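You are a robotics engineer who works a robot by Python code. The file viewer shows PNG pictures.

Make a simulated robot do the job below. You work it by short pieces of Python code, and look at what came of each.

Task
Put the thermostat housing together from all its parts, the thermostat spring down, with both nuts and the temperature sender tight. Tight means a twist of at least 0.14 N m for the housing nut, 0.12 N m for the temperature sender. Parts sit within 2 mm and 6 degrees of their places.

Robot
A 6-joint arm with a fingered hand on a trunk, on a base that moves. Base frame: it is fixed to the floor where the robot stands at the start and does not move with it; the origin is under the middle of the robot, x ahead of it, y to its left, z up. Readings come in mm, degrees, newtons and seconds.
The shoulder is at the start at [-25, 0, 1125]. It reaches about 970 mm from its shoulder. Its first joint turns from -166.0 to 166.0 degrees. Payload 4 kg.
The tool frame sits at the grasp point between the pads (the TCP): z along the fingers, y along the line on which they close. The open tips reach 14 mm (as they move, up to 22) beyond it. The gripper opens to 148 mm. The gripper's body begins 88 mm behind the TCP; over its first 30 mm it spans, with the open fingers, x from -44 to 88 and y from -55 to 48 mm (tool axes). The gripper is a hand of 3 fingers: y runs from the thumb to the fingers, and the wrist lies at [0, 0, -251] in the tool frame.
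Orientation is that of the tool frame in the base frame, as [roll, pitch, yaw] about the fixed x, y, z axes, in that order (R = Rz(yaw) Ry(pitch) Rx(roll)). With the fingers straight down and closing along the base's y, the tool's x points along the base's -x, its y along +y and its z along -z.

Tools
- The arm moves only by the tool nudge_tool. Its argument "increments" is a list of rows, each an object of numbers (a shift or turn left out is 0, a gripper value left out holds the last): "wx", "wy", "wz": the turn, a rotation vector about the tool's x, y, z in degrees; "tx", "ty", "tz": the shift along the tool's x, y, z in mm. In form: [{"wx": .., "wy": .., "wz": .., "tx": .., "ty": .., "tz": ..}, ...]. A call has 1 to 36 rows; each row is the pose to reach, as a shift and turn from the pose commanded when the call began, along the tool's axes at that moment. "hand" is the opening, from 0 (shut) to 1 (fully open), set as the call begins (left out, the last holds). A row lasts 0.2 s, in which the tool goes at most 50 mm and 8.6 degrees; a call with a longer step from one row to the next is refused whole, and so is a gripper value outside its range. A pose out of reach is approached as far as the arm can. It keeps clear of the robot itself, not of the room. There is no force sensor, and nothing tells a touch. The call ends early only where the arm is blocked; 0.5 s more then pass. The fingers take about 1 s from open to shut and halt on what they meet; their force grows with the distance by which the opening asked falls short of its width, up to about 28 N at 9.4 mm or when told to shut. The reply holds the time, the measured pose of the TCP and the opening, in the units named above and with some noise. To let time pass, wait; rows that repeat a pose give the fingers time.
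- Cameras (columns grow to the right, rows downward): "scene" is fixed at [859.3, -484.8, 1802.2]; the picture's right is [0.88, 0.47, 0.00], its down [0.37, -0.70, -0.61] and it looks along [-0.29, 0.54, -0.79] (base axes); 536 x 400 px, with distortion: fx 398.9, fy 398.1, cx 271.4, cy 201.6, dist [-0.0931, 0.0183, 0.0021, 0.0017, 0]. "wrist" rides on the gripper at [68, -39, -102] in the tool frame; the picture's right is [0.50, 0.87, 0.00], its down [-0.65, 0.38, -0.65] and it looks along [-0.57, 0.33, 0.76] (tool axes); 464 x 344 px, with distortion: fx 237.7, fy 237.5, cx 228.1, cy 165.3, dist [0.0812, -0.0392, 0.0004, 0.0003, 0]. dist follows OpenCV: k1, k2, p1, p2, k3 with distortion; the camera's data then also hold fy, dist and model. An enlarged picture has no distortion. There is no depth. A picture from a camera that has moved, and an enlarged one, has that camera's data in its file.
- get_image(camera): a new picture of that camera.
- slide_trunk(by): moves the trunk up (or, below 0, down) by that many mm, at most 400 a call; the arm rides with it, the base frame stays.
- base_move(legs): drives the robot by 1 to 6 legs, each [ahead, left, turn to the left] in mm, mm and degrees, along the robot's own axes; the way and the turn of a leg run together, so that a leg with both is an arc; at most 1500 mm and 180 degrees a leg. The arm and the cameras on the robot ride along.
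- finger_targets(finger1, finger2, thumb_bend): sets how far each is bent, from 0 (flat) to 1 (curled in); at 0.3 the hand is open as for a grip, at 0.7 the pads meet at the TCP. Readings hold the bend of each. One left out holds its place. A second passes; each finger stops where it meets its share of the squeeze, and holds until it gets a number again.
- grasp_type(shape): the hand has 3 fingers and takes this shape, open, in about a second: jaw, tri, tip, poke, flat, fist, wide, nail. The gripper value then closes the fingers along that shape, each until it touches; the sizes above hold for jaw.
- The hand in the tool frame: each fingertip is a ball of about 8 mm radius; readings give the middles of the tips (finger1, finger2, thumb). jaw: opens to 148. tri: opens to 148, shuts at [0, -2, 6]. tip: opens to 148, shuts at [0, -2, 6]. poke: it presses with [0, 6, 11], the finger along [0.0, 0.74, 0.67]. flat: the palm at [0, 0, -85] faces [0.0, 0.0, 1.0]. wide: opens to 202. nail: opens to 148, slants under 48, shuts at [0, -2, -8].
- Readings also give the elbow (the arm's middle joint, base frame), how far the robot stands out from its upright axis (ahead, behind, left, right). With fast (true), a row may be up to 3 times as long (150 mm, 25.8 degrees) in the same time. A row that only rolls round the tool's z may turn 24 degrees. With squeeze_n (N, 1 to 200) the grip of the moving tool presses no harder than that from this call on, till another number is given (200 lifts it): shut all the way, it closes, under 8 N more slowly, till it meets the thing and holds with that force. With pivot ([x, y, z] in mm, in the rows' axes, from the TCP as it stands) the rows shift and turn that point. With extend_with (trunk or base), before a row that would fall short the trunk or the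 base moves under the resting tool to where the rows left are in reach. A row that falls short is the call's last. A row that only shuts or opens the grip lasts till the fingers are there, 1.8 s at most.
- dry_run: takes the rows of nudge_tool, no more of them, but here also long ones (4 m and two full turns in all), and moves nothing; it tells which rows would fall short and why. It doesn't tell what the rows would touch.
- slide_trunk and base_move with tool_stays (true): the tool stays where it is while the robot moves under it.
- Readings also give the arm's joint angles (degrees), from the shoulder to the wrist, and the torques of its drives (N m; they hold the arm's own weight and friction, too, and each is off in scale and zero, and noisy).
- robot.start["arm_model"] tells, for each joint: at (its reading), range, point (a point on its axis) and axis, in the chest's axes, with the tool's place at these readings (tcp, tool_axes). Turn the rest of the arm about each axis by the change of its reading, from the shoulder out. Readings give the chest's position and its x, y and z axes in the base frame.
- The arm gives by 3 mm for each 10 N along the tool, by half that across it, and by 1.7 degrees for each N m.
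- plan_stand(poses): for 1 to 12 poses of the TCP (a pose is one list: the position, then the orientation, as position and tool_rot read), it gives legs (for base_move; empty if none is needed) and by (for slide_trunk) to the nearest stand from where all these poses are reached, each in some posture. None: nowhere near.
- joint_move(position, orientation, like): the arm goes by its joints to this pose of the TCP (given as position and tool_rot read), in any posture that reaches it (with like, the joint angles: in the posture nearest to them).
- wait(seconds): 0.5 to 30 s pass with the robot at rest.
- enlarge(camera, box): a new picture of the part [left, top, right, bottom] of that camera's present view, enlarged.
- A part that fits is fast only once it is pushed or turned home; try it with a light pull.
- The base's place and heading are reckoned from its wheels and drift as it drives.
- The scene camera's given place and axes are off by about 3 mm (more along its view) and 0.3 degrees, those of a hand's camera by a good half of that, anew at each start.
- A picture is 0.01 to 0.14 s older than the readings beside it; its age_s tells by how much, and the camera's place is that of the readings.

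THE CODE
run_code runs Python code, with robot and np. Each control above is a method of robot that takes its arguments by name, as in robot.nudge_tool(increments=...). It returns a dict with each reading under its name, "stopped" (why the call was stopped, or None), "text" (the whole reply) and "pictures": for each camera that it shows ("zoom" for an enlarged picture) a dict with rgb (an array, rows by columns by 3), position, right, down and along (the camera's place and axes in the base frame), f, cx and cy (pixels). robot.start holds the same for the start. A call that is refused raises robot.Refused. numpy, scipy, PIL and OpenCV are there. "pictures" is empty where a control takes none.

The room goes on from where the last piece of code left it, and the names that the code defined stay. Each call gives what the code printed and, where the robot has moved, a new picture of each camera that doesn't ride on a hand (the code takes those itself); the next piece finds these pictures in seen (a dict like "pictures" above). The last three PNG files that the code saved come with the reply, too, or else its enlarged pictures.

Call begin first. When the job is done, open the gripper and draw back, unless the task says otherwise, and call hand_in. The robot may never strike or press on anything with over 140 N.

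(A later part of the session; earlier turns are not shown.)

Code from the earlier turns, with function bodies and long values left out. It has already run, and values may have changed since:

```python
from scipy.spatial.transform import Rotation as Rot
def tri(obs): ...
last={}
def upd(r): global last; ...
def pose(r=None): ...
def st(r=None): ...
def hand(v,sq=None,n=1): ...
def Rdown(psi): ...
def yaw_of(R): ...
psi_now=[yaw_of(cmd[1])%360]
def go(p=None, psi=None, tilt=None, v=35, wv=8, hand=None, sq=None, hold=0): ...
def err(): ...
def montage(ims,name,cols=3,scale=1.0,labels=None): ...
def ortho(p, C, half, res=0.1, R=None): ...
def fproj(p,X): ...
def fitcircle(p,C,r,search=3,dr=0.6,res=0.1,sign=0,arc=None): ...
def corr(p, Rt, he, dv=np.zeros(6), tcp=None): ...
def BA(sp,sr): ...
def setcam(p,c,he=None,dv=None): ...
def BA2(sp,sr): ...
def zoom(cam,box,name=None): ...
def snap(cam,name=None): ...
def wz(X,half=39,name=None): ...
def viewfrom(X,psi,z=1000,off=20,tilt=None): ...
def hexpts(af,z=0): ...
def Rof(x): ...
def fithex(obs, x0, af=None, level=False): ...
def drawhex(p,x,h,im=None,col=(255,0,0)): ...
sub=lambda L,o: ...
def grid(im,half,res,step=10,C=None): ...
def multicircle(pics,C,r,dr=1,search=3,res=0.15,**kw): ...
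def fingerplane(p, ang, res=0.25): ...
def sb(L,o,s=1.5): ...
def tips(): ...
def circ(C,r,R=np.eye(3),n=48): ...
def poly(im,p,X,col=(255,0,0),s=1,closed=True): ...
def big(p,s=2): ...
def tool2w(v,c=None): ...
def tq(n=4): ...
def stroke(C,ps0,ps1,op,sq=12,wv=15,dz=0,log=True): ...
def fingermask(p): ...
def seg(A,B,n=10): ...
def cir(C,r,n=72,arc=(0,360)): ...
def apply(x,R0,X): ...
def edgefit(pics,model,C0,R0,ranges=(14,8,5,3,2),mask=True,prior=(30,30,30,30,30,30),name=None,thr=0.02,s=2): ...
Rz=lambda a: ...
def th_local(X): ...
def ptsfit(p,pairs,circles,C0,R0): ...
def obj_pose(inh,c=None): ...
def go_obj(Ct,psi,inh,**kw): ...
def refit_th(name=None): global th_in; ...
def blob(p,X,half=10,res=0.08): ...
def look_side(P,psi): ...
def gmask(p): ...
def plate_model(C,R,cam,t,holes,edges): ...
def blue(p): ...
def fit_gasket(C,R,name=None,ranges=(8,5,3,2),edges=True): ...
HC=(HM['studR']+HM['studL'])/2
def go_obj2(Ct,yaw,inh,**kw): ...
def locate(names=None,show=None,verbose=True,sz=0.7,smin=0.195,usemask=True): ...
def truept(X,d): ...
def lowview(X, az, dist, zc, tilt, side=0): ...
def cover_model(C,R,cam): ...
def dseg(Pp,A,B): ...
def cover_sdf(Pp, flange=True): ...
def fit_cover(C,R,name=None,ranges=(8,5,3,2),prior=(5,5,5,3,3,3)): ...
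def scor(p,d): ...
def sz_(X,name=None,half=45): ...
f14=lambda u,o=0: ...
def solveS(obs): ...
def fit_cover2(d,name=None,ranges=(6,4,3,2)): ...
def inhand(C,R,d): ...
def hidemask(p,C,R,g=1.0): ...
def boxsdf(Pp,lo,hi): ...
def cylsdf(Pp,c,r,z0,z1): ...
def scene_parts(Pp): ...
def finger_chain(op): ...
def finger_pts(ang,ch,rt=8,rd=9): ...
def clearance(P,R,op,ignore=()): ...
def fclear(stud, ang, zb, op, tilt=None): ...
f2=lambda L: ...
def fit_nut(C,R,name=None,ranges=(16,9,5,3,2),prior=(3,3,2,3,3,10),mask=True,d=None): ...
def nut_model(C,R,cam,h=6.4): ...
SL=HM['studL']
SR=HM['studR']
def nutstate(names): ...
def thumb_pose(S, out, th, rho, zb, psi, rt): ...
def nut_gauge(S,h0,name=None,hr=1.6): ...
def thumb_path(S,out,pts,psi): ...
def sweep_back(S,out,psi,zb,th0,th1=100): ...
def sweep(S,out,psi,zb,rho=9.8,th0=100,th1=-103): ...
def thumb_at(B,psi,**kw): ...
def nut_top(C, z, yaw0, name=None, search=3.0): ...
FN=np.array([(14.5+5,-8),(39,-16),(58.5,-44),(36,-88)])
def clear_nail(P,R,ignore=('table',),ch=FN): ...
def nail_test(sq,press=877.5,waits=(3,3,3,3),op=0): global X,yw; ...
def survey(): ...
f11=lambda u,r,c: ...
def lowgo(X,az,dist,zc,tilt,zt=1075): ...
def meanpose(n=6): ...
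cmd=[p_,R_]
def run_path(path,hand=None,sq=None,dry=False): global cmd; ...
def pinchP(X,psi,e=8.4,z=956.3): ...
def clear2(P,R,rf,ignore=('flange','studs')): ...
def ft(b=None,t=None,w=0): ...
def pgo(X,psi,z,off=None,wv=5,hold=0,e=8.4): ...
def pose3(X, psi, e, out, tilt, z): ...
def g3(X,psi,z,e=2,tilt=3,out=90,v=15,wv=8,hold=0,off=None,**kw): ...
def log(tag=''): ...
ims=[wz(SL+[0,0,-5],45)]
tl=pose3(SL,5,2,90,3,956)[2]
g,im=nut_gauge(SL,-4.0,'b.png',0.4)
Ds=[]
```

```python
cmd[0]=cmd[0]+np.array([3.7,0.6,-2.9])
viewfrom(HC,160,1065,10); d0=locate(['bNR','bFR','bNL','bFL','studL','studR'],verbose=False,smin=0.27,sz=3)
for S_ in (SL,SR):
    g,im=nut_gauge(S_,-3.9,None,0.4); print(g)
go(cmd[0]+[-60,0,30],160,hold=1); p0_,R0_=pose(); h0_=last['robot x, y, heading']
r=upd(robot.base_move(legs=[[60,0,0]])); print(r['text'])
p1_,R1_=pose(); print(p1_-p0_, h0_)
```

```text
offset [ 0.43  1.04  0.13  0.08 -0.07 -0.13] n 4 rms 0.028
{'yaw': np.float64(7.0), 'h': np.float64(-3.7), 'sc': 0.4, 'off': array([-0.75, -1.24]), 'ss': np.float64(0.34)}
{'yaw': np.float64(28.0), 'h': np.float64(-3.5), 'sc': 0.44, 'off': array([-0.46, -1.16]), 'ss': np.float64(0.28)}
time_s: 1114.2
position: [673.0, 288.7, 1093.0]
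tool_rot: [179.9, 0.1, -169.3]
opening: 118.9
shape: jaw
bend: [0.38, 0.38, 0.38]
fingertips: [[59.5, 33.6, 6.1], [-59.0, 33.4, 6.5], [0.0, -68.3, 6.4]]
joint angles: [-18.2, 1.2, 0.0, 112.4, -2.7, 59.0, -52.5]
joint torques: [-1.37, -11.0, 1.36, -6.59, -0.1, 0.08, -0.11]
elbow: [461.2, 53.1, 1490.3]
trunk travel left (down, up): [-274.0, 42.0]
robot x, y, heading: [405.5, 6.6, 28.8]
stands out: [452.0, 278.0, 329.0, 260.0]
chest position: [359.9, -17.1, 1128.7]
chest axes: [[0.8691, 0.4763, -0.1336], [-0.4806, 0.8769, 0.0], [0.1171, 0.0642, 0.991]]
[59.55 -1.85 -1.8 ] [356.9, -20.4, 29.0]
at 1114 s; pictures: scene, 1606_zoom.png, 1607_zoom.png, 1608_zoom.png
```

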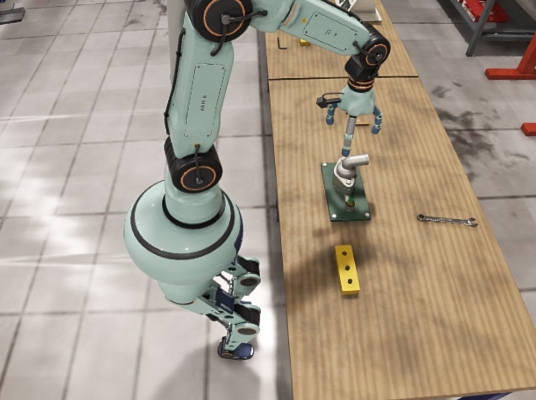

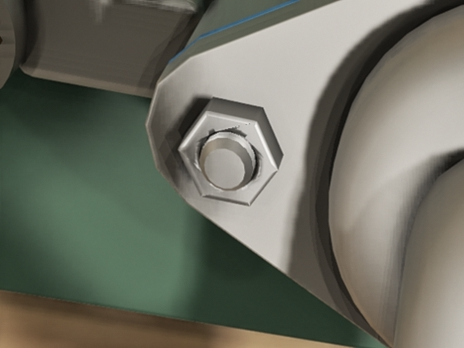

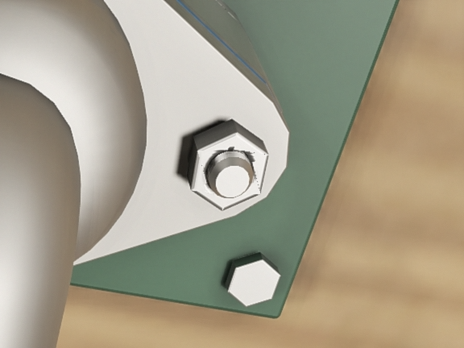

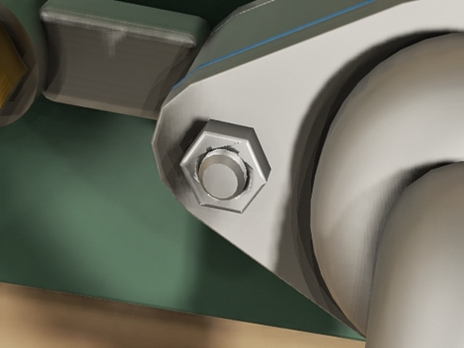

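```python
cmd=[cmd[0]+np.array([59.8,-1.8,0]),Rz(-0.2)@cmd[1]]; psi_now[0]-=0.2
Ds=[]
for psi in (160,100,215):
    viewfrom(HC,psi,1065,10); d=locate(['bNR','bFR','bNL','bFL','studL','studR'],verbose=False,smin=0.27,sz=3); Ds.append(d); print(err())
    if len(Ds)==1: cmd[0]=cmd[0]+d[:3]
WM=np.array([1020,-243.5,884.])
go([900,-200,1065],172); go([1015,-243,1000],172,hold=2); st(); print(err())
snap('wrist','a.png');
```

```text
offset [-2.04  0.98 -1.19  0.04 -0.02 -0.13] n 3 rms 0.044
(array([-3.92,  0.16, -2.3 ]), array([ 0.15, -0.16, -0.1 ]))
offset [ 1.36 -1.06  0.82  0.15 -0.11 -0.05] n 5 rms 0.033
(array([-0.09, -1.57, -0.4 ]), array([ 0.33, -0.14, -0.  ]))
offset [ 1.38 -0.61  1.53  0.17 -0.17 -0.12] n 4 rms 0.051
(array([ 0.23, -1.13, -0.6 ]), array([ 0.25, -0.19,  0.  ]))
t 1123.8 pos [1015.05 -243.37  998.6 ] rpy [179.6   0.2 172.1] open 118.9 jaw bend [0.38, 0.38, 0.38] q [1.6, 51.4, 0.0, 43.0, 0.6, 77.7, -85.9]
(array([ 0.05, -0.37, -1.4 ]), array([ 0.37, -0.25,  0.1 ]))
at 1124 s; pictures: scene, a.png
```

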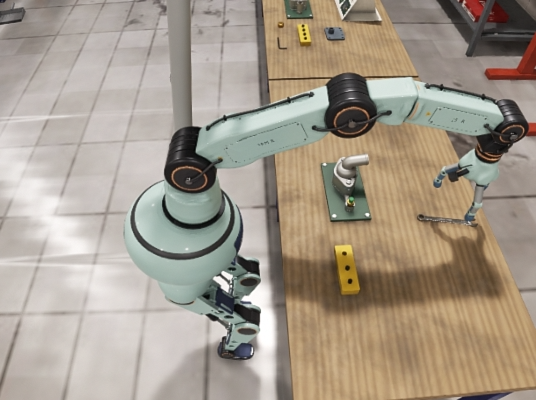

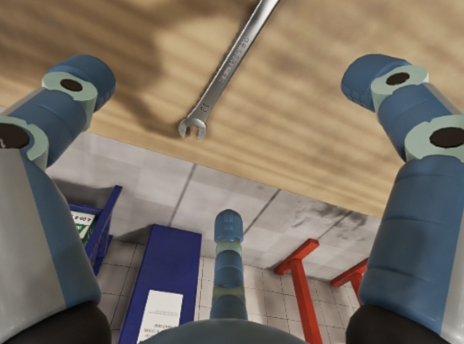

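```python
def fixcmd(t,w,about):
    global cmd
    Q=Rot.from_rotvec(w,degrees=True).as_matrix(); about=np.array(about,float)
    cmd=[about+Q@(cmd[0]-about)+t,Q@cmd[1]]; y=yaw_of(cmd[1]); psi_now[0]=y+360*round((psi_now[0]-y)/360)
fixcmd(np.array([0.9,-0.55,0.8]),[0.25,-0.18,-0.08],[738,-93,1065])
go([1030,-245,950],172,hold=2); st(); print(err())
W1=[wz([1090,-255,885],45),wz([1040,-247,885],70)]; w1=snap('wrist')
go([1030,-255,950],100,hold=2); print(err())
W2=[wz([1090,-255,885],45),wz([1030,-245,885],70)]; w2=snap('wrist')
go([1020,-260,950],20,hold=2); print(err())
W3=[wz([1090,-255,885],55),wz([1020,-243,885],70)]; w3=snap('wrist')
montage(W1+[w1]+W2+[w2]+W3+[w3],'a.png',3)
```

```text
t 1124.6 pos [1028.79 -245.51  950.3 ] rpy [-179.8    0.1  172. ] open 118.9 jaw bend [0.38, 0.38, 0.38] q [1.5, 57.8, 0.0, 38.4, 0.0, 76.1, -85.7]
(array([-1.21, -0.51,  0.3 ]), array([-0.21, -0.07, -0.  ]))
(array([-1.68, -1.64,  0.5 ]), array([-0.21,  0.06, -0.  ]))
(array([-2.39,  1.01, -0.5 ]), array([-0.21, -0.29,  0.1 ]))
at 1129 s; pictures: scene, a.png
```

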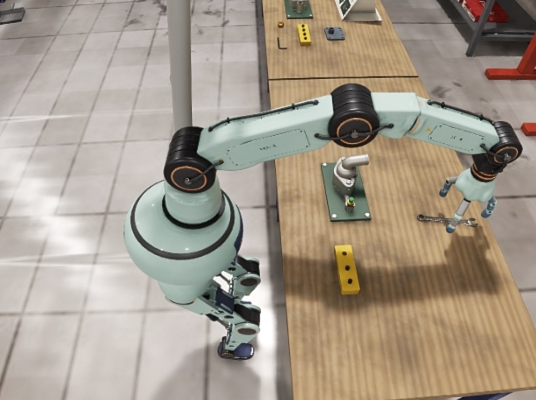

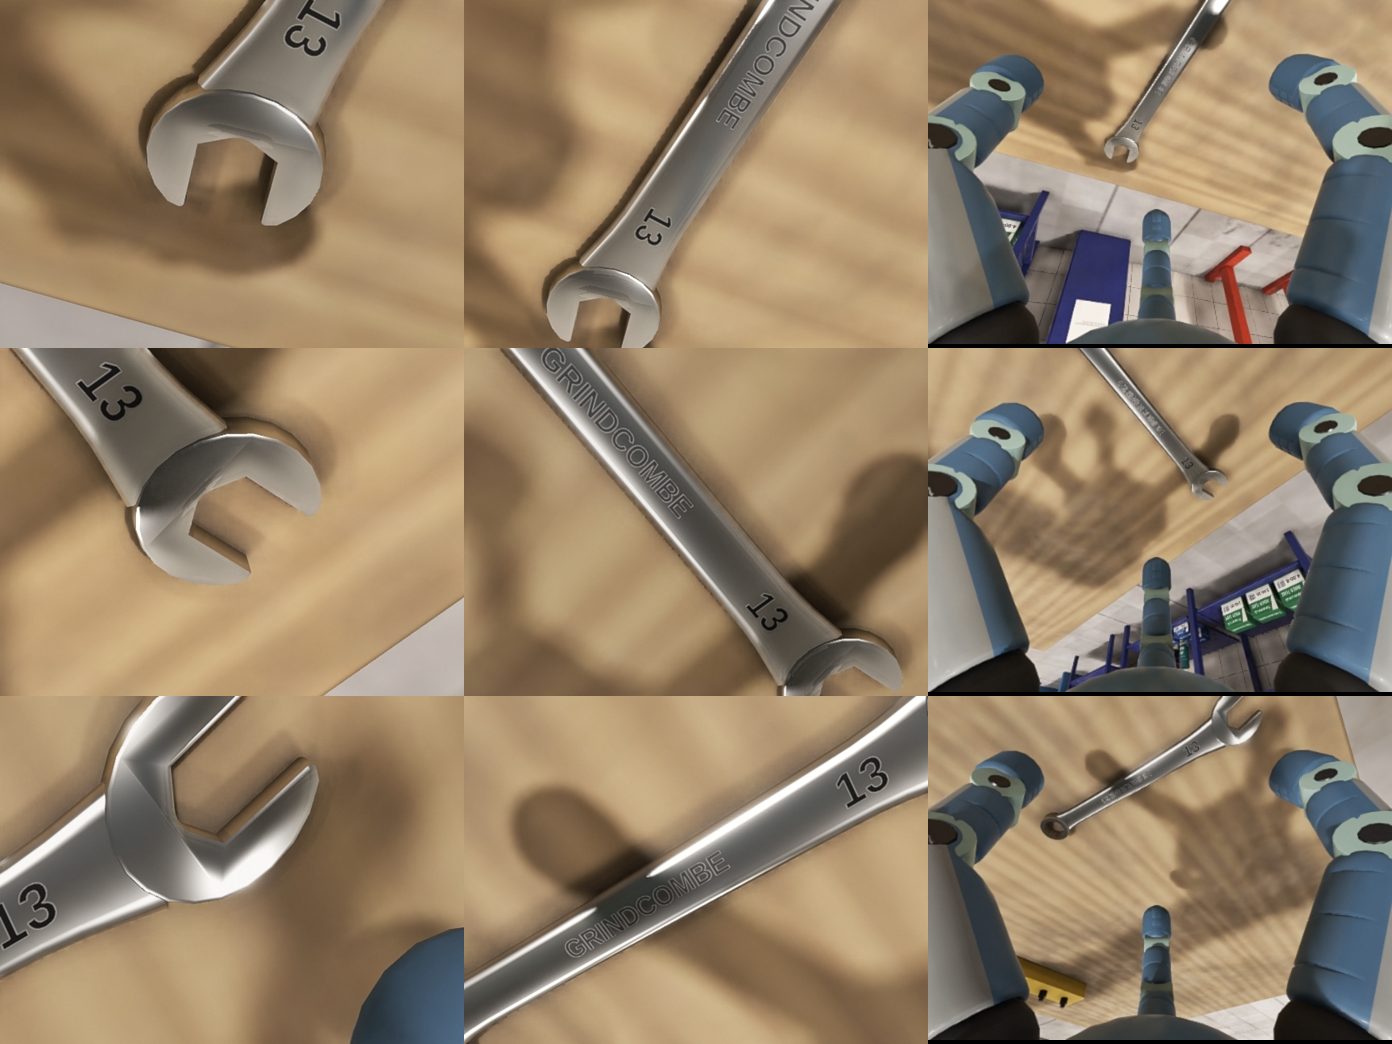

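```python
JP={}
JP['thR']=tri([(W1[0],(198,143)),(W2[0],(188,186)),(W3[0],(220,145))])
JP['thL']=tri([(W1[0],(273,157)),(W2[0],(246,127)),(W3[0],(171,70))])
JP['tipR']=tri([(W1[0],(183,205)),(W2[0],(250,226)),(W3[0],(310,70))])
JP['tipL']=tri([(W1[0],(262,222)),(W2[0],(308,167))])
for k,v in JP.items(): print(k,v)
zt=np.mean([v[0][2] for v in JP.values()]); C=np.array([1090,-255,zt])
ims=[grid(ortho(p,C,22,0.1),22,0.1,5) for p in (W1[0],W2[0],W3[0])]
C2=np.array([1025,-244,zt]); ims+=[grid(ortho(p,C2,22,0.1),22,0.1,5) for p in (W1[1],W2[1],W3[1])]
montage(ims,'a.png',3)
```

```text
thR (array([1085.12, -261.46,  885.8 ]), [0.48, 0.52, 0.42])
thL (array([1084.56, -248.64,  884.2 ]), [0.56, 0.88, 0.51])
tipR (array([1099.04, -260.47,  886.02]), [0.32, 0.63, 0.36])
tipL (array([1098.82, -246.6 ,  884.24]), [0.09, 0.09])
at 1129 s; pictures: a.png
```

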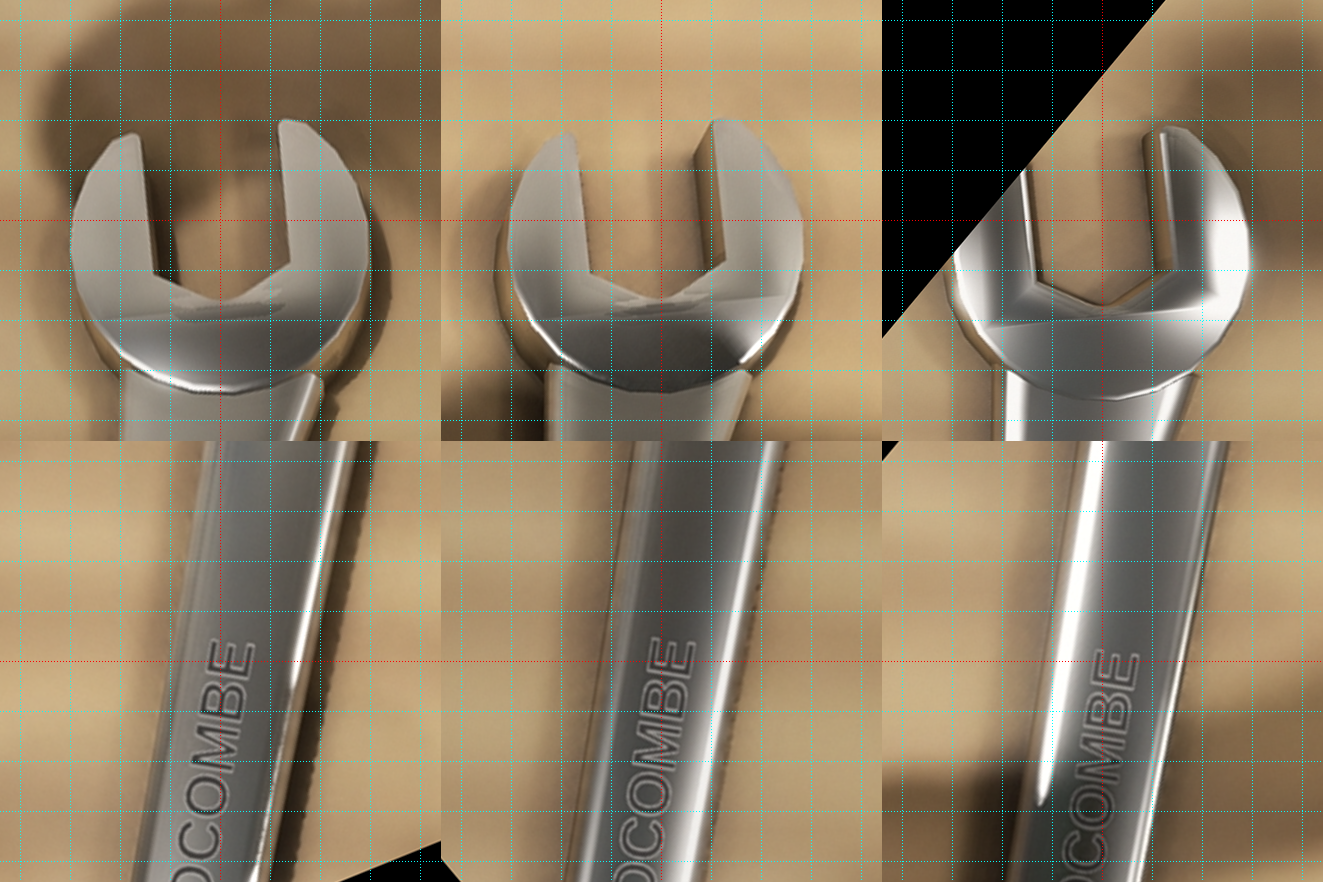

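```python
def ballgo(X,psi=150,tilt=(0,3,0),v=10,hold=0):
    R=Rot.from_rotvec(tilt,degrees=True).as_matrix()@Rdown(psi); t=68*np.array([np.cos(np.radians(150)),np.sin(np.radians(150)),0])+[0,0,6]
    return go(np.array(X,float)-R@t,psi,tilt=tilt,v=v,hold=hold)
go([1020,-255,950],150)
ballgo([1092,-285,905],hold=1); print(np.array(last['fingertips']), tool2w(np.array(last['fingertips'])))
def probe(xy,z0=896.,zmin=883):
    ballgo([xy[0],xy[1],z0+8],hold=0); ballgo([xy[0],xy[1],z0],hold=1); out=[]; b=None
    for z in np.arange(z0-1,zmin,-1.0):
        ballgo([xy[0],xy[1],z],hold=1); T=np.array(last['joint torques'])
        if b is None: b=T.copy()
        out.append((z,round(T[1]-b[1],1),round(T[3]-b[3],1),round(T[5]-b[5],2)))
        if T[1]-b[1]>4: break
    p=wz([xy[0],xy[1],886],50)
    ballgo([xy[0],xy[1],z0+8]); print(xy); 
    for o in out: print('   ',*o)
    return p
pa=probe((1092,-285)); pb=probe((1075,-256),898); pc=probe((1092.5,-254.5))
montage([pa,pb,pc],'a.png',3)
```

```text
[[ 59.5  33.6   6.1]
 [-59.   33.4   6.5]
 [  0.  -68.3   6.4]] [[ 989.41 -226.15  910.28]
 [1091.77 -285.57  904.51]
 [ 989.97 -344.15  909.95]]
(1092, -285)
    895.0 0.0 0.0 0.0
    894.0 0.1 0.1 0.01
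    893.0 0.2 -0.1 0.01
    892.0 0.1 -0.2 0.0
    891.0 0.3 -0.2 0.01
    890.0 -0.3 0.0 0.13
    889.0 0.4 -0.5 0.1
    888.0 0.1 -0.1 0.02
    887.0 0.8 0.5 0.05
    886.0 1.2 0.6 -0.04
    885.0 3.5 1.6 0.04
    884.0 4.0 1.6 -0.1
(1075, -256)
    897.0 0.0 0.0 0.0
    896.0 -0.1 -0.0 -0.03
    895.0 -0.3 -0.1 0.06
    894.0 0.2 0.6 -0.02
    893.0 1.4 1.3 0.06
    892.0 2.3 1.7 0.02
    891.0 2.8 1.2 0.19
    890.0 4.2 2.7 -0.03
(1092.5, -254.5)
    895.0 0.0 0.0 0.0
    894.0 0.2 -0.0 0.03
    893.0 0.0 -0.0 0.07
    892.0 -0.1 -0.1 -0.03
    891.0 0.1 -0.1 0.0
    890.0 -0.0 0.3 0.05
    889.0 0.0 0.2 0.0
    888.0 0.7 0.5 -0.09
    887.0 2.3 1.2 0.07
    886.0 2.0 1.3 0.01
    885.0 3.3 1.7 -0.02
    884.0 4.6 2.0 0.15
at 1159 s; pictures: scene, a.png
```

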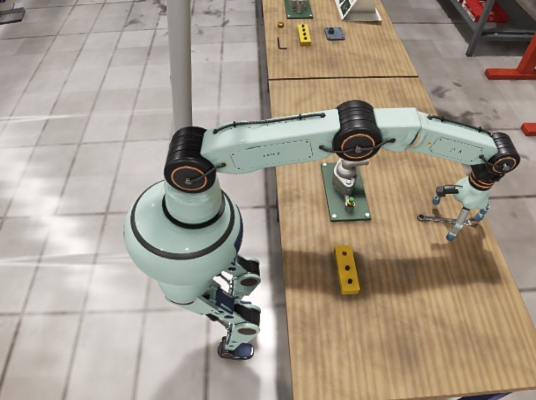

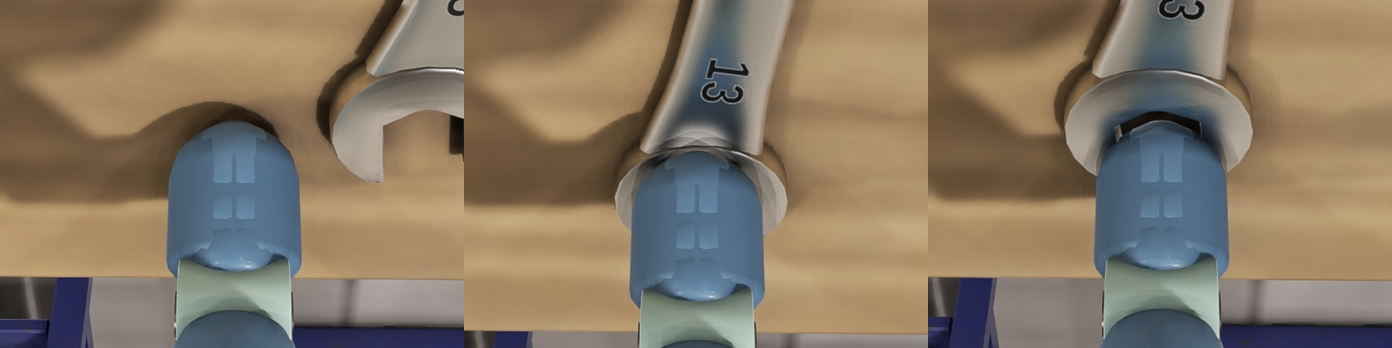

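```python
go([1022,-240,945],170.7)
upd(robot.grasp_type(shape='nail')); hand(38/148,200,3); upd(robot.wait(seconds=0.7)); print(last['opening'],last['fingertips'])
t=np.array(last['fingertips']); ymid=(t[:2,1].mean()+t[2,1])/2; print(ymid)
WG=np.array([1022,-244.7,0]); uy=Rdown(170.7)[:,1]
PW=WG-ymid*uy; print(PW)
go([PW[0],PW[1],897],170.7,v=15,hold=2); log()
pw0=snap('wrist'); z1=wz([1022,-244.7,885],70); z2=wz([1089,-255,885],39)
im=big(z1,1); 
for s in (-7,7): poly(im,z1,[[1000,-241.1+s,885],[1044,-248.3+s,885]],closed=False)
im2=big(z2,1); poly(im2,z2,[JP[k][0] for k in ('tipR','thR','thL','tipL')],closed=False)
montage([pw0,im,im2],'a.png',3)
```

```text
38.5 [[23.3, 12.9, -7.3], [-22.9, 13.3, -7.0], [-1.0, -26.6, -7.8]]
-6.75
[1023.09 -238.04    0.  ]
 t 1165.5 psi 170.7 z 897.0 err [-2.4  1.1  0.8] tq [ -1.01 -24.89  -7.29  -0.19  -0.04  -0.07] r [26.6 26.5 26.6] tz [-7.3 -7.  -7.8]
at 1166 s; pictures: scene, a.png
```

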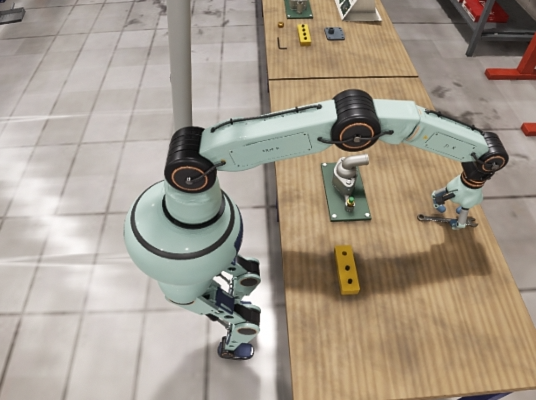

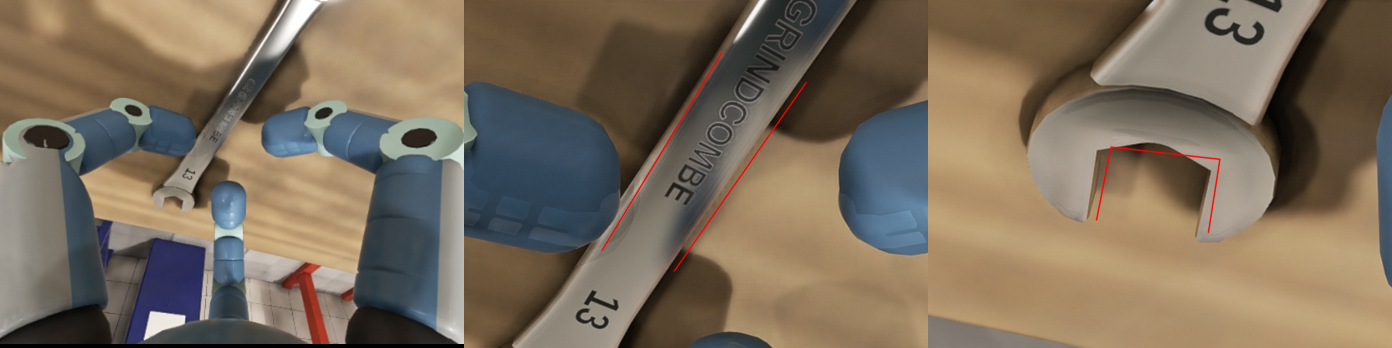

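```python
PW2=PW-2.3*uy
go([PW2[0],PW2[1],885],170.7,v=8,hold=1); log(); b=last['joint torques'][1]
for z in (882,881,880,879,878,877):
    go([PW2[0],PW2[1],z],170.7,hold=1); log()
    if last['joint torques'][1]-b>1.3: break
ZG=cmd[0][2]
za=wz([1089,-255,885],39)
hand(0,5,1); log('closed'); print(last['opening'],last['fingertips'])
zb=wz([1089,-255,885],39)
go(cmd[0]+[0,0,16],170.7,v=8,hold=1); log('lift'); print(last['opening'])
zc=wz([1089,-255,900],39); pw1=snap('wrist')
montage([za,zb,zc,pw1],'a.png',2); sz_([1020,-243,895],'b.png',50);
```

```text
t 1166.4 psi 170.7 z 885.0 err [-3.4  1.6  1.3] tq [ -1.12 -26.08  -6.75  -0.24  -0.04  -0.02] r [26.6 26.5 26.6] tz [-7.3 -7.  -7.8]
 t 1167.0 psi 170.7 z 882.0 err [-2.1 -0.8  0. ] tq [ -1.1  -25.41  -7.13  -0.16  -0.03  -0.07] r [26.6 26.5 26.6] tz [-7.3 -7.  -7.8]
 t 1167.5 psi 170.7 z 881.0 err [-1.7 -0.5  0. ] tq [ -1.18 -25.64  -7.26  -0.19  -0.01  -0.06] r [26.6 26.5 26.6] tz [-7.3 -7.  -7.8]
 t 1168.2 psi 170.7 z 880.0 err [-3.3 -0.8  0.3] tq [ -1.11 -24.92  -7.51  -0.2    0.12  -0.07] r [26.6 26.5 26.6] tz [-7.3 -7.  -7.8]
 t 1168.6 psi 170.7 z 879.0 err [-3.4 -1.6  0.1] tq [ -1.05 -25.28  -6.54  -0.24  -0.04  -0.05] r [26.6 26.5 26.6] tz [-7.3 -7.  -7.8]
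 t 1169.2 psi 170.7 z 878.0 err [-3.4 -1.6  1. ] tq [ -1.24 -23.76  -6.15  -0.15   0.11  -0.06] r [26.6 26.5 26.6] tz [-7.3 -7.  -7.8]
closed t 1169.9 psi 170.7 z 878.0 err [-3.6 -1.7  0.8] tq [ -1.02 -22.43  -6.07  -0.23   0.05  -0.06] r [19.5 19.6 21. ] tz [-8.9 -9.1 -8. ]
26.8 [[17.2, 9.2, -8.9], [-17.1, 9.5, -9.1], [0.0, -21.0, -8.0]]
lift t 1171.0 psi 170.7 z 894.0 err [-3.2 -0.3 -0.2] tq [ -1.02 -24.95  -7.4   -0.18   0.09  -0.07] r [ 7.7  7.1 19.6] tz [-7.1 -7.2 -7.4]
8.4
at 1171 s; pictures: scene, a.png, b.png
```

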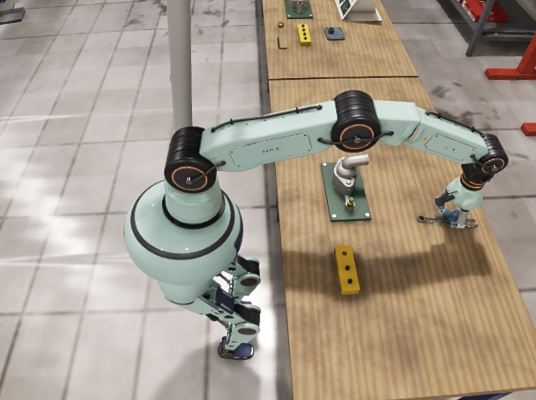

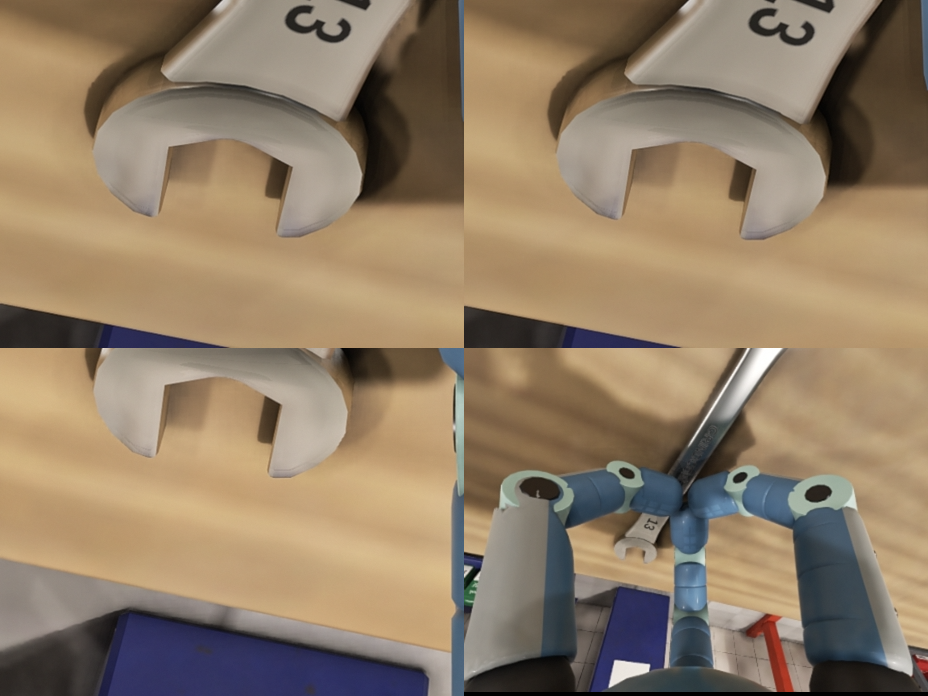

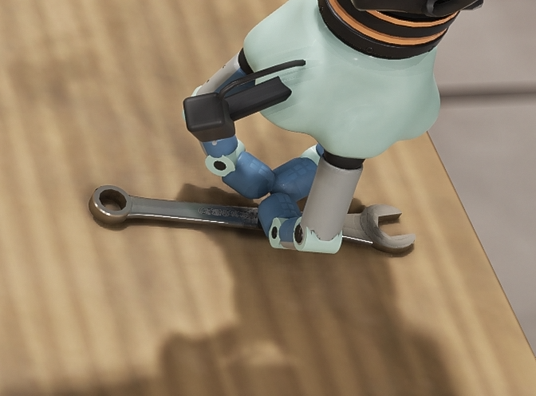

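```python
hand(38/148,200,3); upd(robot.wait(seconds=0.7)); log()
z1=wz([1022,-244.7,885],70); z2=wz([1089,-255,885],39)
im=big(z1,1); 
for s in (-7,7): poly(im,z1,[[1000,-241.1+s,885],[1044,-248.3+s,885]],closed=False)
im2=big(z2,1); poly(im2,z2,[JP[k][0] for k in ('tipR','thR','thL','tipL')],closed=False)
go([PW2[0],PW2[1],882],170.7,v=8,hold=1); go([PW2[0],PW2[1],878.7],170.7,hold=1); log()
hand(0,8,1); log('closed'); print(last['opening'],last['fingertips'])
for i in range(2): upd(robot.wait(seconds=0.5)); log(); print(last['opening'],last['fingertips'])
z3=wz([1022,-244.7,885],70); z4=wz([1089,-255,885],39)
montage([im,im2,z3,z4],'a.png',2); sz_([1020,-243,895],'b.png',45);
```

```text
t 1173.4 psi 170.7 z 894.0 err [-3.3 -0.2 -0.3] tq [ -0.8  -25.33  -7.08  -0.22   0.04  -0.07] r [27.8 27.3 27.3] tz [-8.1 -8.  -8.2]
 t 1174.7 psi 170.7 z 878.7 err [-2.7 -0.3  1.7] tq [ -0.99 -24.51  -6.24  -0.17   0.11  -0.07] r [26.2 27.3 27.3] tz [-8.2 -8.  -8.2]
closed t 1175.8 psi 170.7 z 878.7 err [-2.9 -0.2  1.2] tq [ -0.82 -24.57  -6.95  -0.26   0.06  -0.02] r [15.1 15.3 20.9] tz [-7.9 -8.3 -8.5]
20.5 [[13.1, 7.5, -7.9], [-12.8, 8.3, -8.3], [-0.1, -20.9, -8.5]]
 t 1176.5 psi 170.7 z 878.7 err [-2.9  0.   2.1] tq [ -0.46 -23.5   -5.93  -0.48   0.2   -0.04] r [ 8.7  8.2 23.4] tz [-6.8 -7.4 -8.5]
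11.2 [[7.8, 3.8, -6.8], [-7.1, 4.1, -7.4], [-0.5, -23.4, -8.5]]
 t 1177.0 psi 170.7 z 878.7 err [-2.4 -0.6  2.1] tq [ -1.83 -23.49  -6.07   0.04   0.12  -0.04] r [ 8.6  8.5 19.4] tz [-7.5 -8.6 -8.1]
10.3 [[7.4, 4.3, -7.5], [-7.0, 4.8, -8.6], [-0.1, -19.4, -8.1]]
at 1177 s; pictures: scene, a.png, b.png
```

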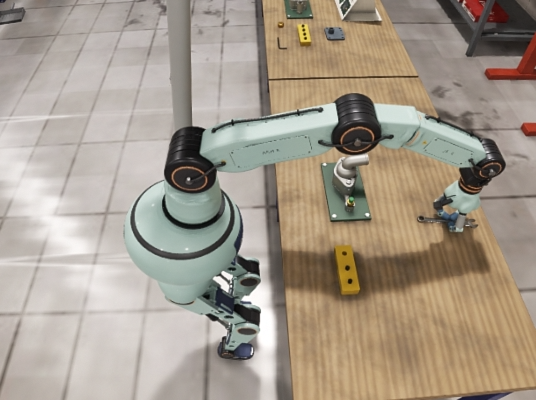

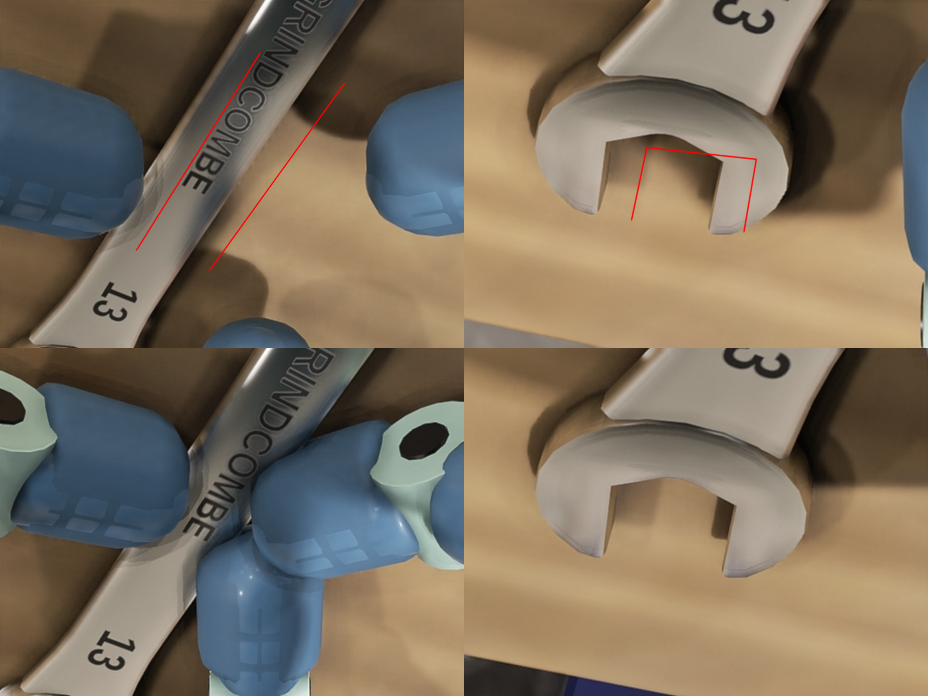

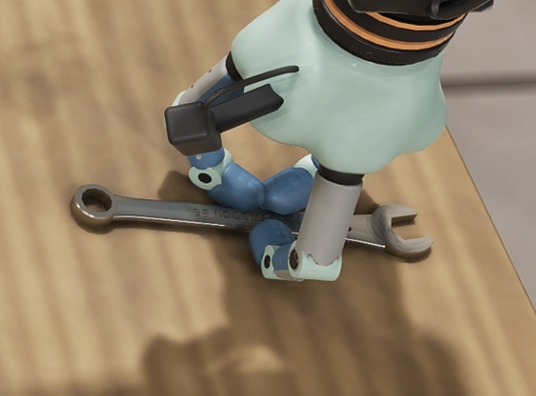

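```python
ims=[]
def wzt(Xt,half=39): return wz(tool2w(Xt),half)
JT=cmd[1].T@(np.array([1088,-259,885])-cmd[0]); print(JT)
ims.append(wzt(JT,45))
go(cmd[0]+[0,0,8],170.7,v=8,hold=1); log('lift'); print(last['opening']); ims.append(wzt(JT,45))
upd(robot.wait(seconds=2)); log(); print(last['opening']); ims.append(wzt(JT,45)); ims.append(wzt([0,-8,-4],70))
montage(ims,'a.png',2); sz_([1020,-243,895],'b.png',45);
```

```text
[-67.44  -7.9   -6.3 ]
lift t 1177.6 psi 170.7 z 886.7 err [-2.6  1.2 -0.1] tq [ -0.78 -26.08  -7.61  -0.16   0.07  -0.05] r [ 8.6  8.5 19.4] tz [-7.5 -8.6 -8.1]
9.1
 t 1179.6 psi 170.7 z 886.7 err [-2.2  1.2  0.1] tq [ -1.12 -26.07  -7.27  -0.23   0.09  -0.06] r [ 8.6  8.5 18.7] tz [-7.5 -8.6 -7.6]
9.0
at 1180 s; pictures: scene, a.png, b.png
```

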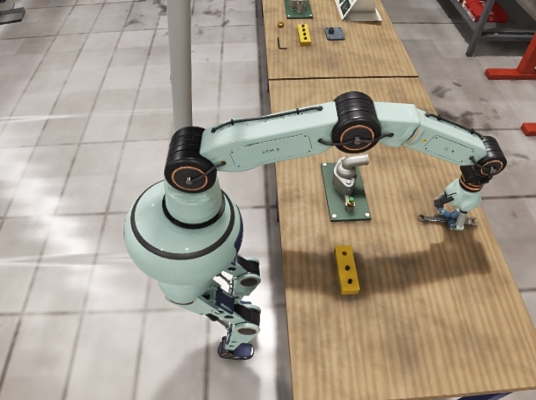

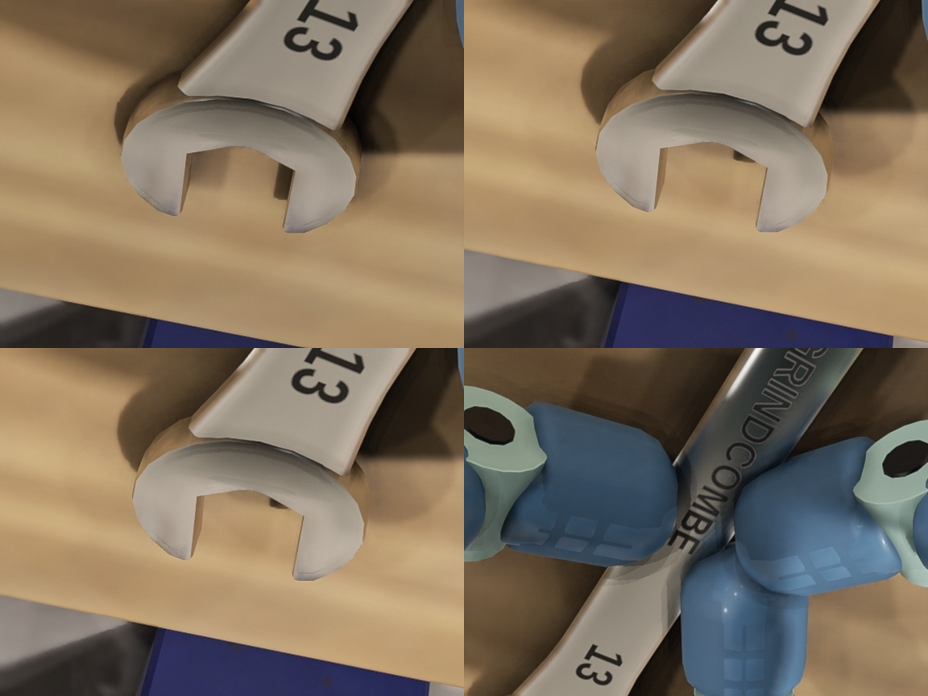

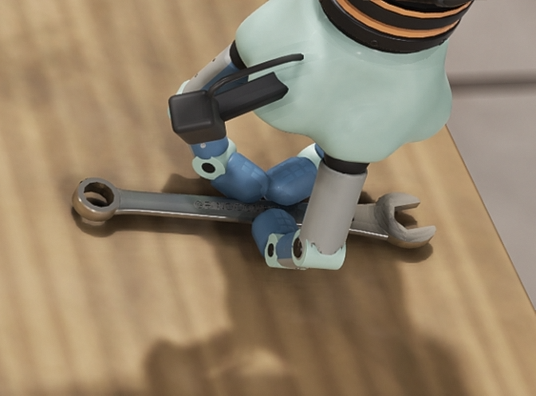

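```python
WO=np.array([1089.4,-254.6,885.0]); RW0=Rz(5.3)
def px2w(u,v): return RW0.T@(np.array([1090-(v-220)*0.1,-255-(u-220)*0.1,885.0])-WO)
jaw=[px2w(*q) for q in [(141,138),(154,274),(223,301),(290,262),(278,125)]]
outl=[px2w(*q) for q in [(133,133),(112,141),(92,168),(78,205),(70,245),(75,290),(95,335),(130,368),(175,387),(225,393),(275,382),(320,355),(352,312),(369,262),(368,222),(355,180),(333,143),(308,122),(285,119)]]
print(np.round(jaw,2))
WMOD=[]
for A,B in zip(jaw[:-1],jaw[1:]): WMOD+=seg(A,B,12 if np.linalg.norm(A-B)>10 else 6)
for A,B in zip(outl[:-1],outl[1:]): WMOD+=seg(A,B,3)
def wfit(p,C0,R0,name=None,ranges=(20,12,7,4,2),prior=(30,30,30,30,30,30)):
    return edgefit([p],WMOD,C0,R0,ranges=ranges,mask=False,prior=prior,name=name)
def wdraw(p,C,R,im=None,col=(255,0,0),s=1):
    im=big(p,s) if im is None else im
    return poly(im,p,np.array(jaw+outl[::-1])@R.T+C,col,s)
Cw=np.array([1088.3,-258.5,892.5]); Rw=Rz(5.3); ims=[]
for i in range(4):
    p=wzt(JT,45); Cw,Rw,q=wfit(p,Cw,Rw,ranges=(40,25,12,7,4,2) if i==0 else (20,12,7,4,2)); print(last['time_s'],Cw,Rot.from_matrix(Rw).as_euler('xyz',degrees=True),q,last['opening'],tips()[[0,2,4]])
    ims.append(wdraw(p,Cw,Rw))
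    if i<3: upd(robot.wait(seconds=3))
montage(ims,'a.png',2); sz_([1020,-243,895],'b.png',45);
```

```text
[[ 9.46  6.66  0.  ]
 [-4.21  6.62  0.  ]
 [-7.53 -0.    0.  ]
 [-4.27 -7.04  0.  ]
 [ 9.48 -7.11  0.  ]]
1179.6 [1089.44 -256.44  891.75] [ 3.13 -1.64  7.31] (90, 0.34) 9.0 [ 8.56  8.49 18.7 ]
1182.6 [1089.44 -256.44  891.74] [ 3.12 -1.65  7.32] (90, 0.34) 9.0 [ 8.56  8.49 18.7 ]
1185.6 [1089.45 -256.43  891.74] [ 3.13 -1.67  7.34] (90, 0.34) 9.0 [ 8.56  8.49 18.7 ]
1188.6 [1089.46 -256.43  891.74] [ 3.11 -1.66  7.31] (90, 0.33) 9.0 [ 8.56  8.49 18.7 ]
at 1189 s; pictures: scene, a.png, b.png
```

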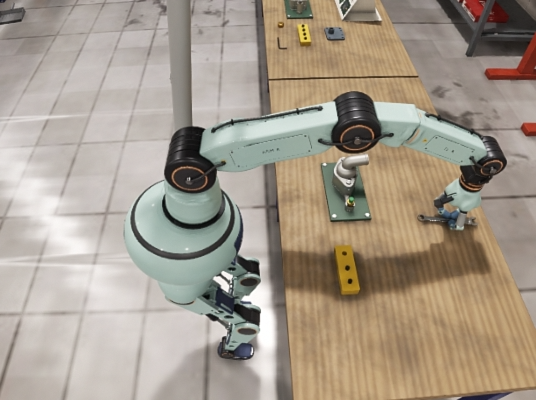

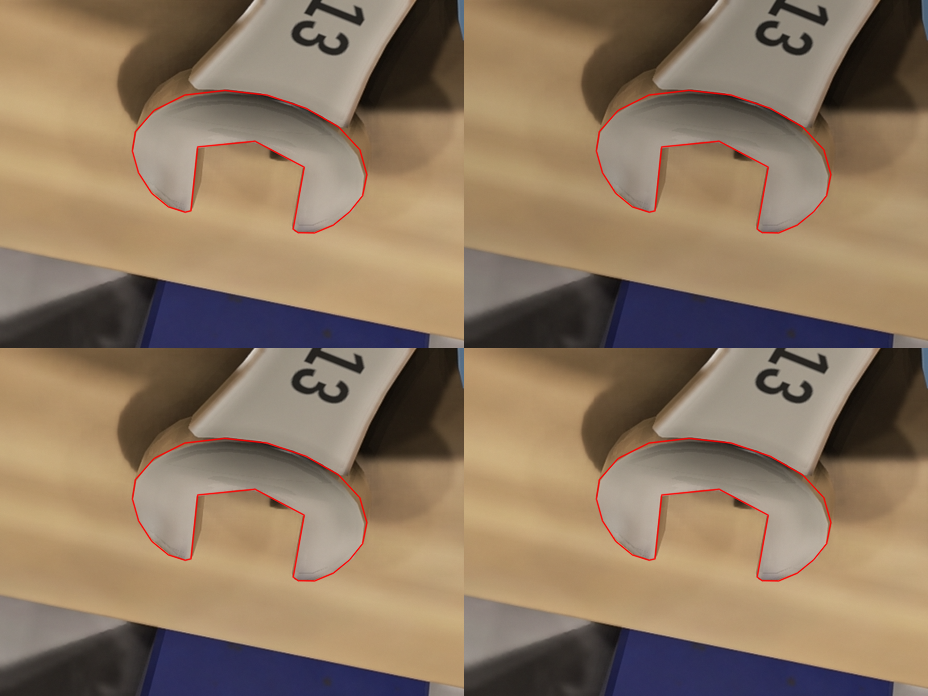

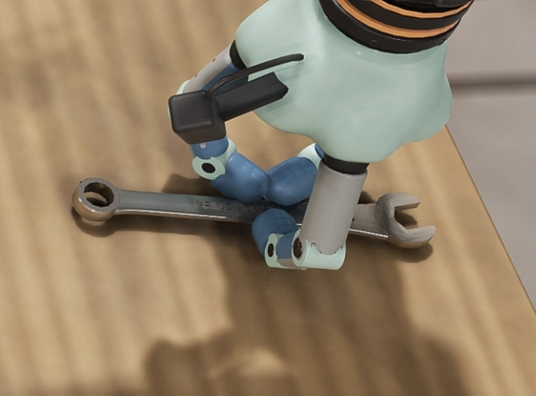

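```python
for p in (W1[0],W2[0],za):
    C_,R_,q=wfit(p,WO,RW0); print(C_,Rot.from_matrix(R_).as_euler('xyz',degrees=True),q)
ims=[]
hand(0,13,3); 
for i in range(2):
    p=wzt(JT,45); Cw,Rw,q=wfit(p,Cw,Rw); print(last['time_s'],Cw,Rot.from_matrix(Rw).as_euler('xyz',degrees=True),q,last['opening'],tips())
    ims.append(wdraw(p,Cw,Rw))
    if i<1:
        go(cmd[0]+[0,0,4],170.7); go(cmd[0]+[0,0,-4],170.7); upd(robot.wait(seconds=2))
ims.append(wzt([0,-8,-4],70)); ims.append(snap('wrist'))
montage(ims,'a.png',2); sz_([1020,-243,895],'b.png',45);
```

```text
[1089.33 -254.62  885.12] [1.85 0.04 6.27] (90, 0.24)
[1088.33 -253.44  886.77] [ 1.93 -0.16  6.43] (90, 0.22)
[1090.25 -255.08  884.57] [ 0.61 -0.56  5.52] (90, 0.27)
1189.3 [1089.42 -256.43  891.76] [ 3.11 -1.63  7.3 ] (89, 0.33) 9.0 [ 8.56 -7.5   8.49 -8.6  18.7  -7.6 ]
1192.4 [1089.49 -256.42  891.72] [ 3.3  -1.87  7.3 ] (90, 0.32) 9.0 [ 8.56 -7.5   8.49 -8.6  18.7  -7.6 ]
at 1192 s; pictures: scene, a.png, b.png
```

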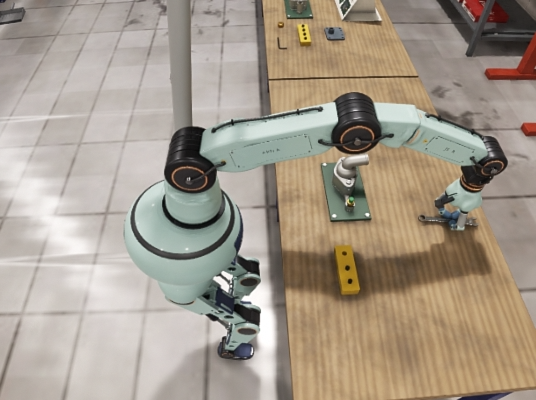

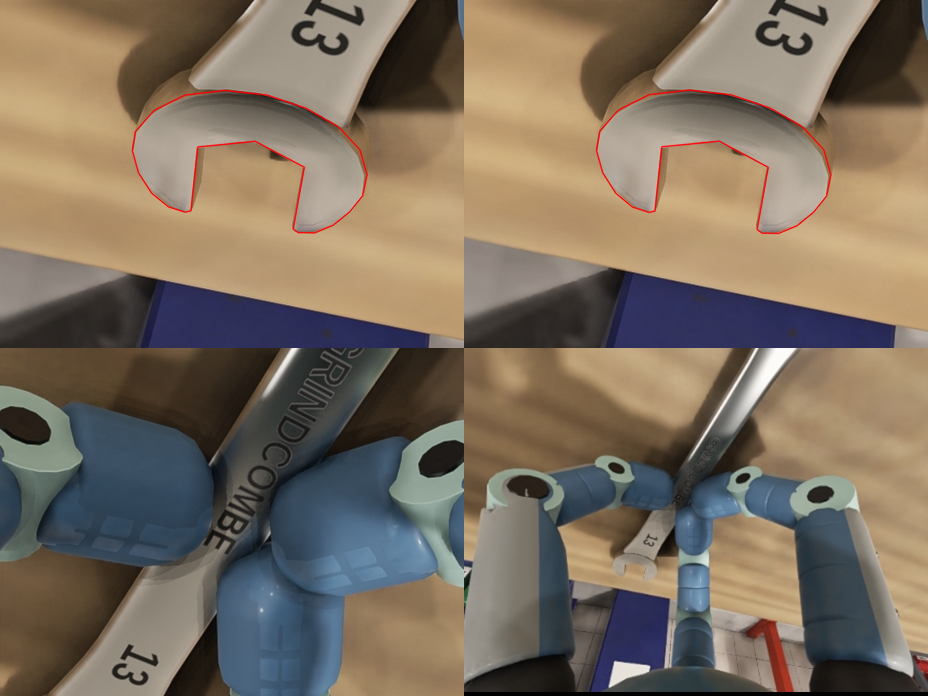

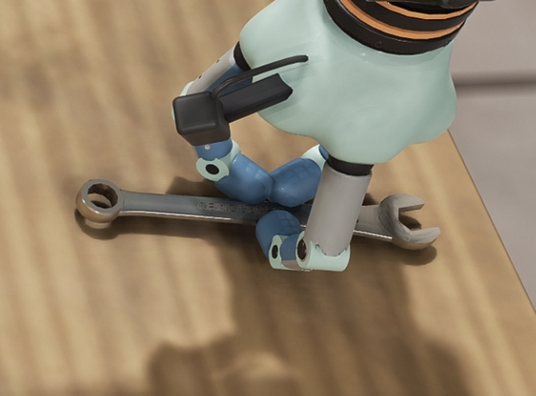

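```python
Rwt=Rot.from_euler('xyz',[2.2,-1.4,6.8],degrees=True).as_matrix()
inhW=(cmd[1].T@(Cw-cmd[0]),cmd[1].T@Rwt); print(inhW[0]); PICK=(cmd[0].copy(),cmd[1].copy())
FNc=np.array([[8,-8],[27.5,-16],[50,-44],[36,-88.]])
def wpose(C,yaw,inh=None):
    inh=inh or inhW; Rt=Rz(yaw)@inh[1].T; return np.array(C,float)-Rt@inh[0],Rt
hd=Rz(-9.3-5.3)@np.array([-1,0,0.])
WPTS=np.array([np.array([-2,0,-2.5])+hd*s for s in np.arange(20,156,5.)]); WR=np.interp(np.arange(20,156,5.),[20,45,140,150],[10,7,6.5,10])
def clearW(C,yaw):
    P,R=wpose(C,yaw); pts=[finger_pts(30,FNc,9,10),finger_pts(150,FNc,9,10),finger_pts(270,FN,9,10),(np.array([[68,-39,-108],[0,0,-130.]]),np.array([22,50.]))]
    Pp=np.vstack([p for p,r in pts])@R.T+P; Rr=np.concatenate([r for p,r in pts])
    D={k:(v-Rr).min() for k,v in scene_parts(Pp).items()}; k=min(D,key=D.get)
    Wp=WPTS@Rz(yaw).T+C; dd=(np.hypot(*(Wp[:,:2]-HC[:2]).T)-29-WR).min()
    return round(float(D[k]),1),k,round(float(dd),1),round(yaw_of(R))
for nm,X,ys in (('L',SL,range(-170,50,10)),('R',SR,list(range(-20,101,10))+list(range(-270,-140,10)))):
    for y in ys: print(nm,y,clearW(np.array([X[0],X[1],947.7]),y))
```

```text
[-68.5   -5.11  -5.02]
L -170 (-14.1, 'dome', 10.2, -6)
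L -160 (-9.7, 'dome', 13.6, 4)
L -150 (-4.5, 'dome', 16.7, 14)
L -140 (1.4, 'dome', 19.5, 24)
L -130 (7.9, 'dome', 22.0, 34)
L -120 (14.7, 'dome', 24.1, 44)
L -110 (21.7, 'dome', 25.7, 54)
L -100 (28.6, 'dome', 27.0, 64)
L -90 (28.8, 'flange', 27.8, 74)
L -80 (28.8, 'flange', 28.1, 84)
L -70 (28.8, 'flange', 28.0, 94)
L -60 (28.8, 'flange', 27.5, 104)
L -50 (28.8, 'flange', 26.5, 114)
L -40 (28.8, 'flange', 25.1, 124)
L -30 (28.8, 'flange', 23.3, 134)
L -20 (28.8, 'flange', 21.0, 144)
L -10 (28.8, 'flange', 18.4, 154)
L 0 (28.8, 'flange', 15.5, 164)
L 10 (28.8, 'flange', 12.3, 174)
L 20 (26.5, 'flange', 8.8, -176)
L 30 (19.7, 'dome', 5.1, -166)
L 40 (12.1, 'dome', 1.3, -156)
R -20 (-15.3, 'dome', -1.0, 144)
R -10 (-10.1, 'dome', 2.9, 154)
R 0 (-4.2, 'dome', 6.6, 164)
R 10 (2.3, 'dome', 10.2, 174)
R 20 (8.9, 'dome', 13.6, -176)
R 30 (14.7, 'dome', 16.7, -166)
R 40 (19.5, 'dome', 19.5, -156)
R 50 (24.2, 'dome', 22.0, -146)
R 60 (23.6, 'sender', 24.1, -136)
R 70 (17.6, 'sender', 25.7, -126)
R 80 (12.3, 'sender', 27.0, -116)
R 90 (8.9, 'sender', 27.8, -106)
R 100 (7.8, 'sender', 28.1, -96)
R -270 (8.9, 'sender', 27.8, -106)
R -260 (7.8, 'sender', 28.1, -96)
R -250 (4.9, 'sender', 28.0, -86)
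R -240 (5.0, 'sender', 27.5, -76)
R -230 (7.4, 'sender', 26.5, -66)
R -220 (10.5, 'sender', 25.1, -56)
R -210 (14.1, 'sender', 23.3, -46)
R -200 (19.2, 'sender', 21.0, -36)
R -190 (18.8, 'dome', 18.4, -26)
R -180 (7.5, 'dome', 15.5, -16)
R -170 (-2.3, 'dome', 12.3, -6)
R -160 (-8.6, 'dome', 8.8, 4)
R -150 (-6.9, 'dome', 5.1, 14)
at 1192 s; pictures: none, as the robot has not moved
```

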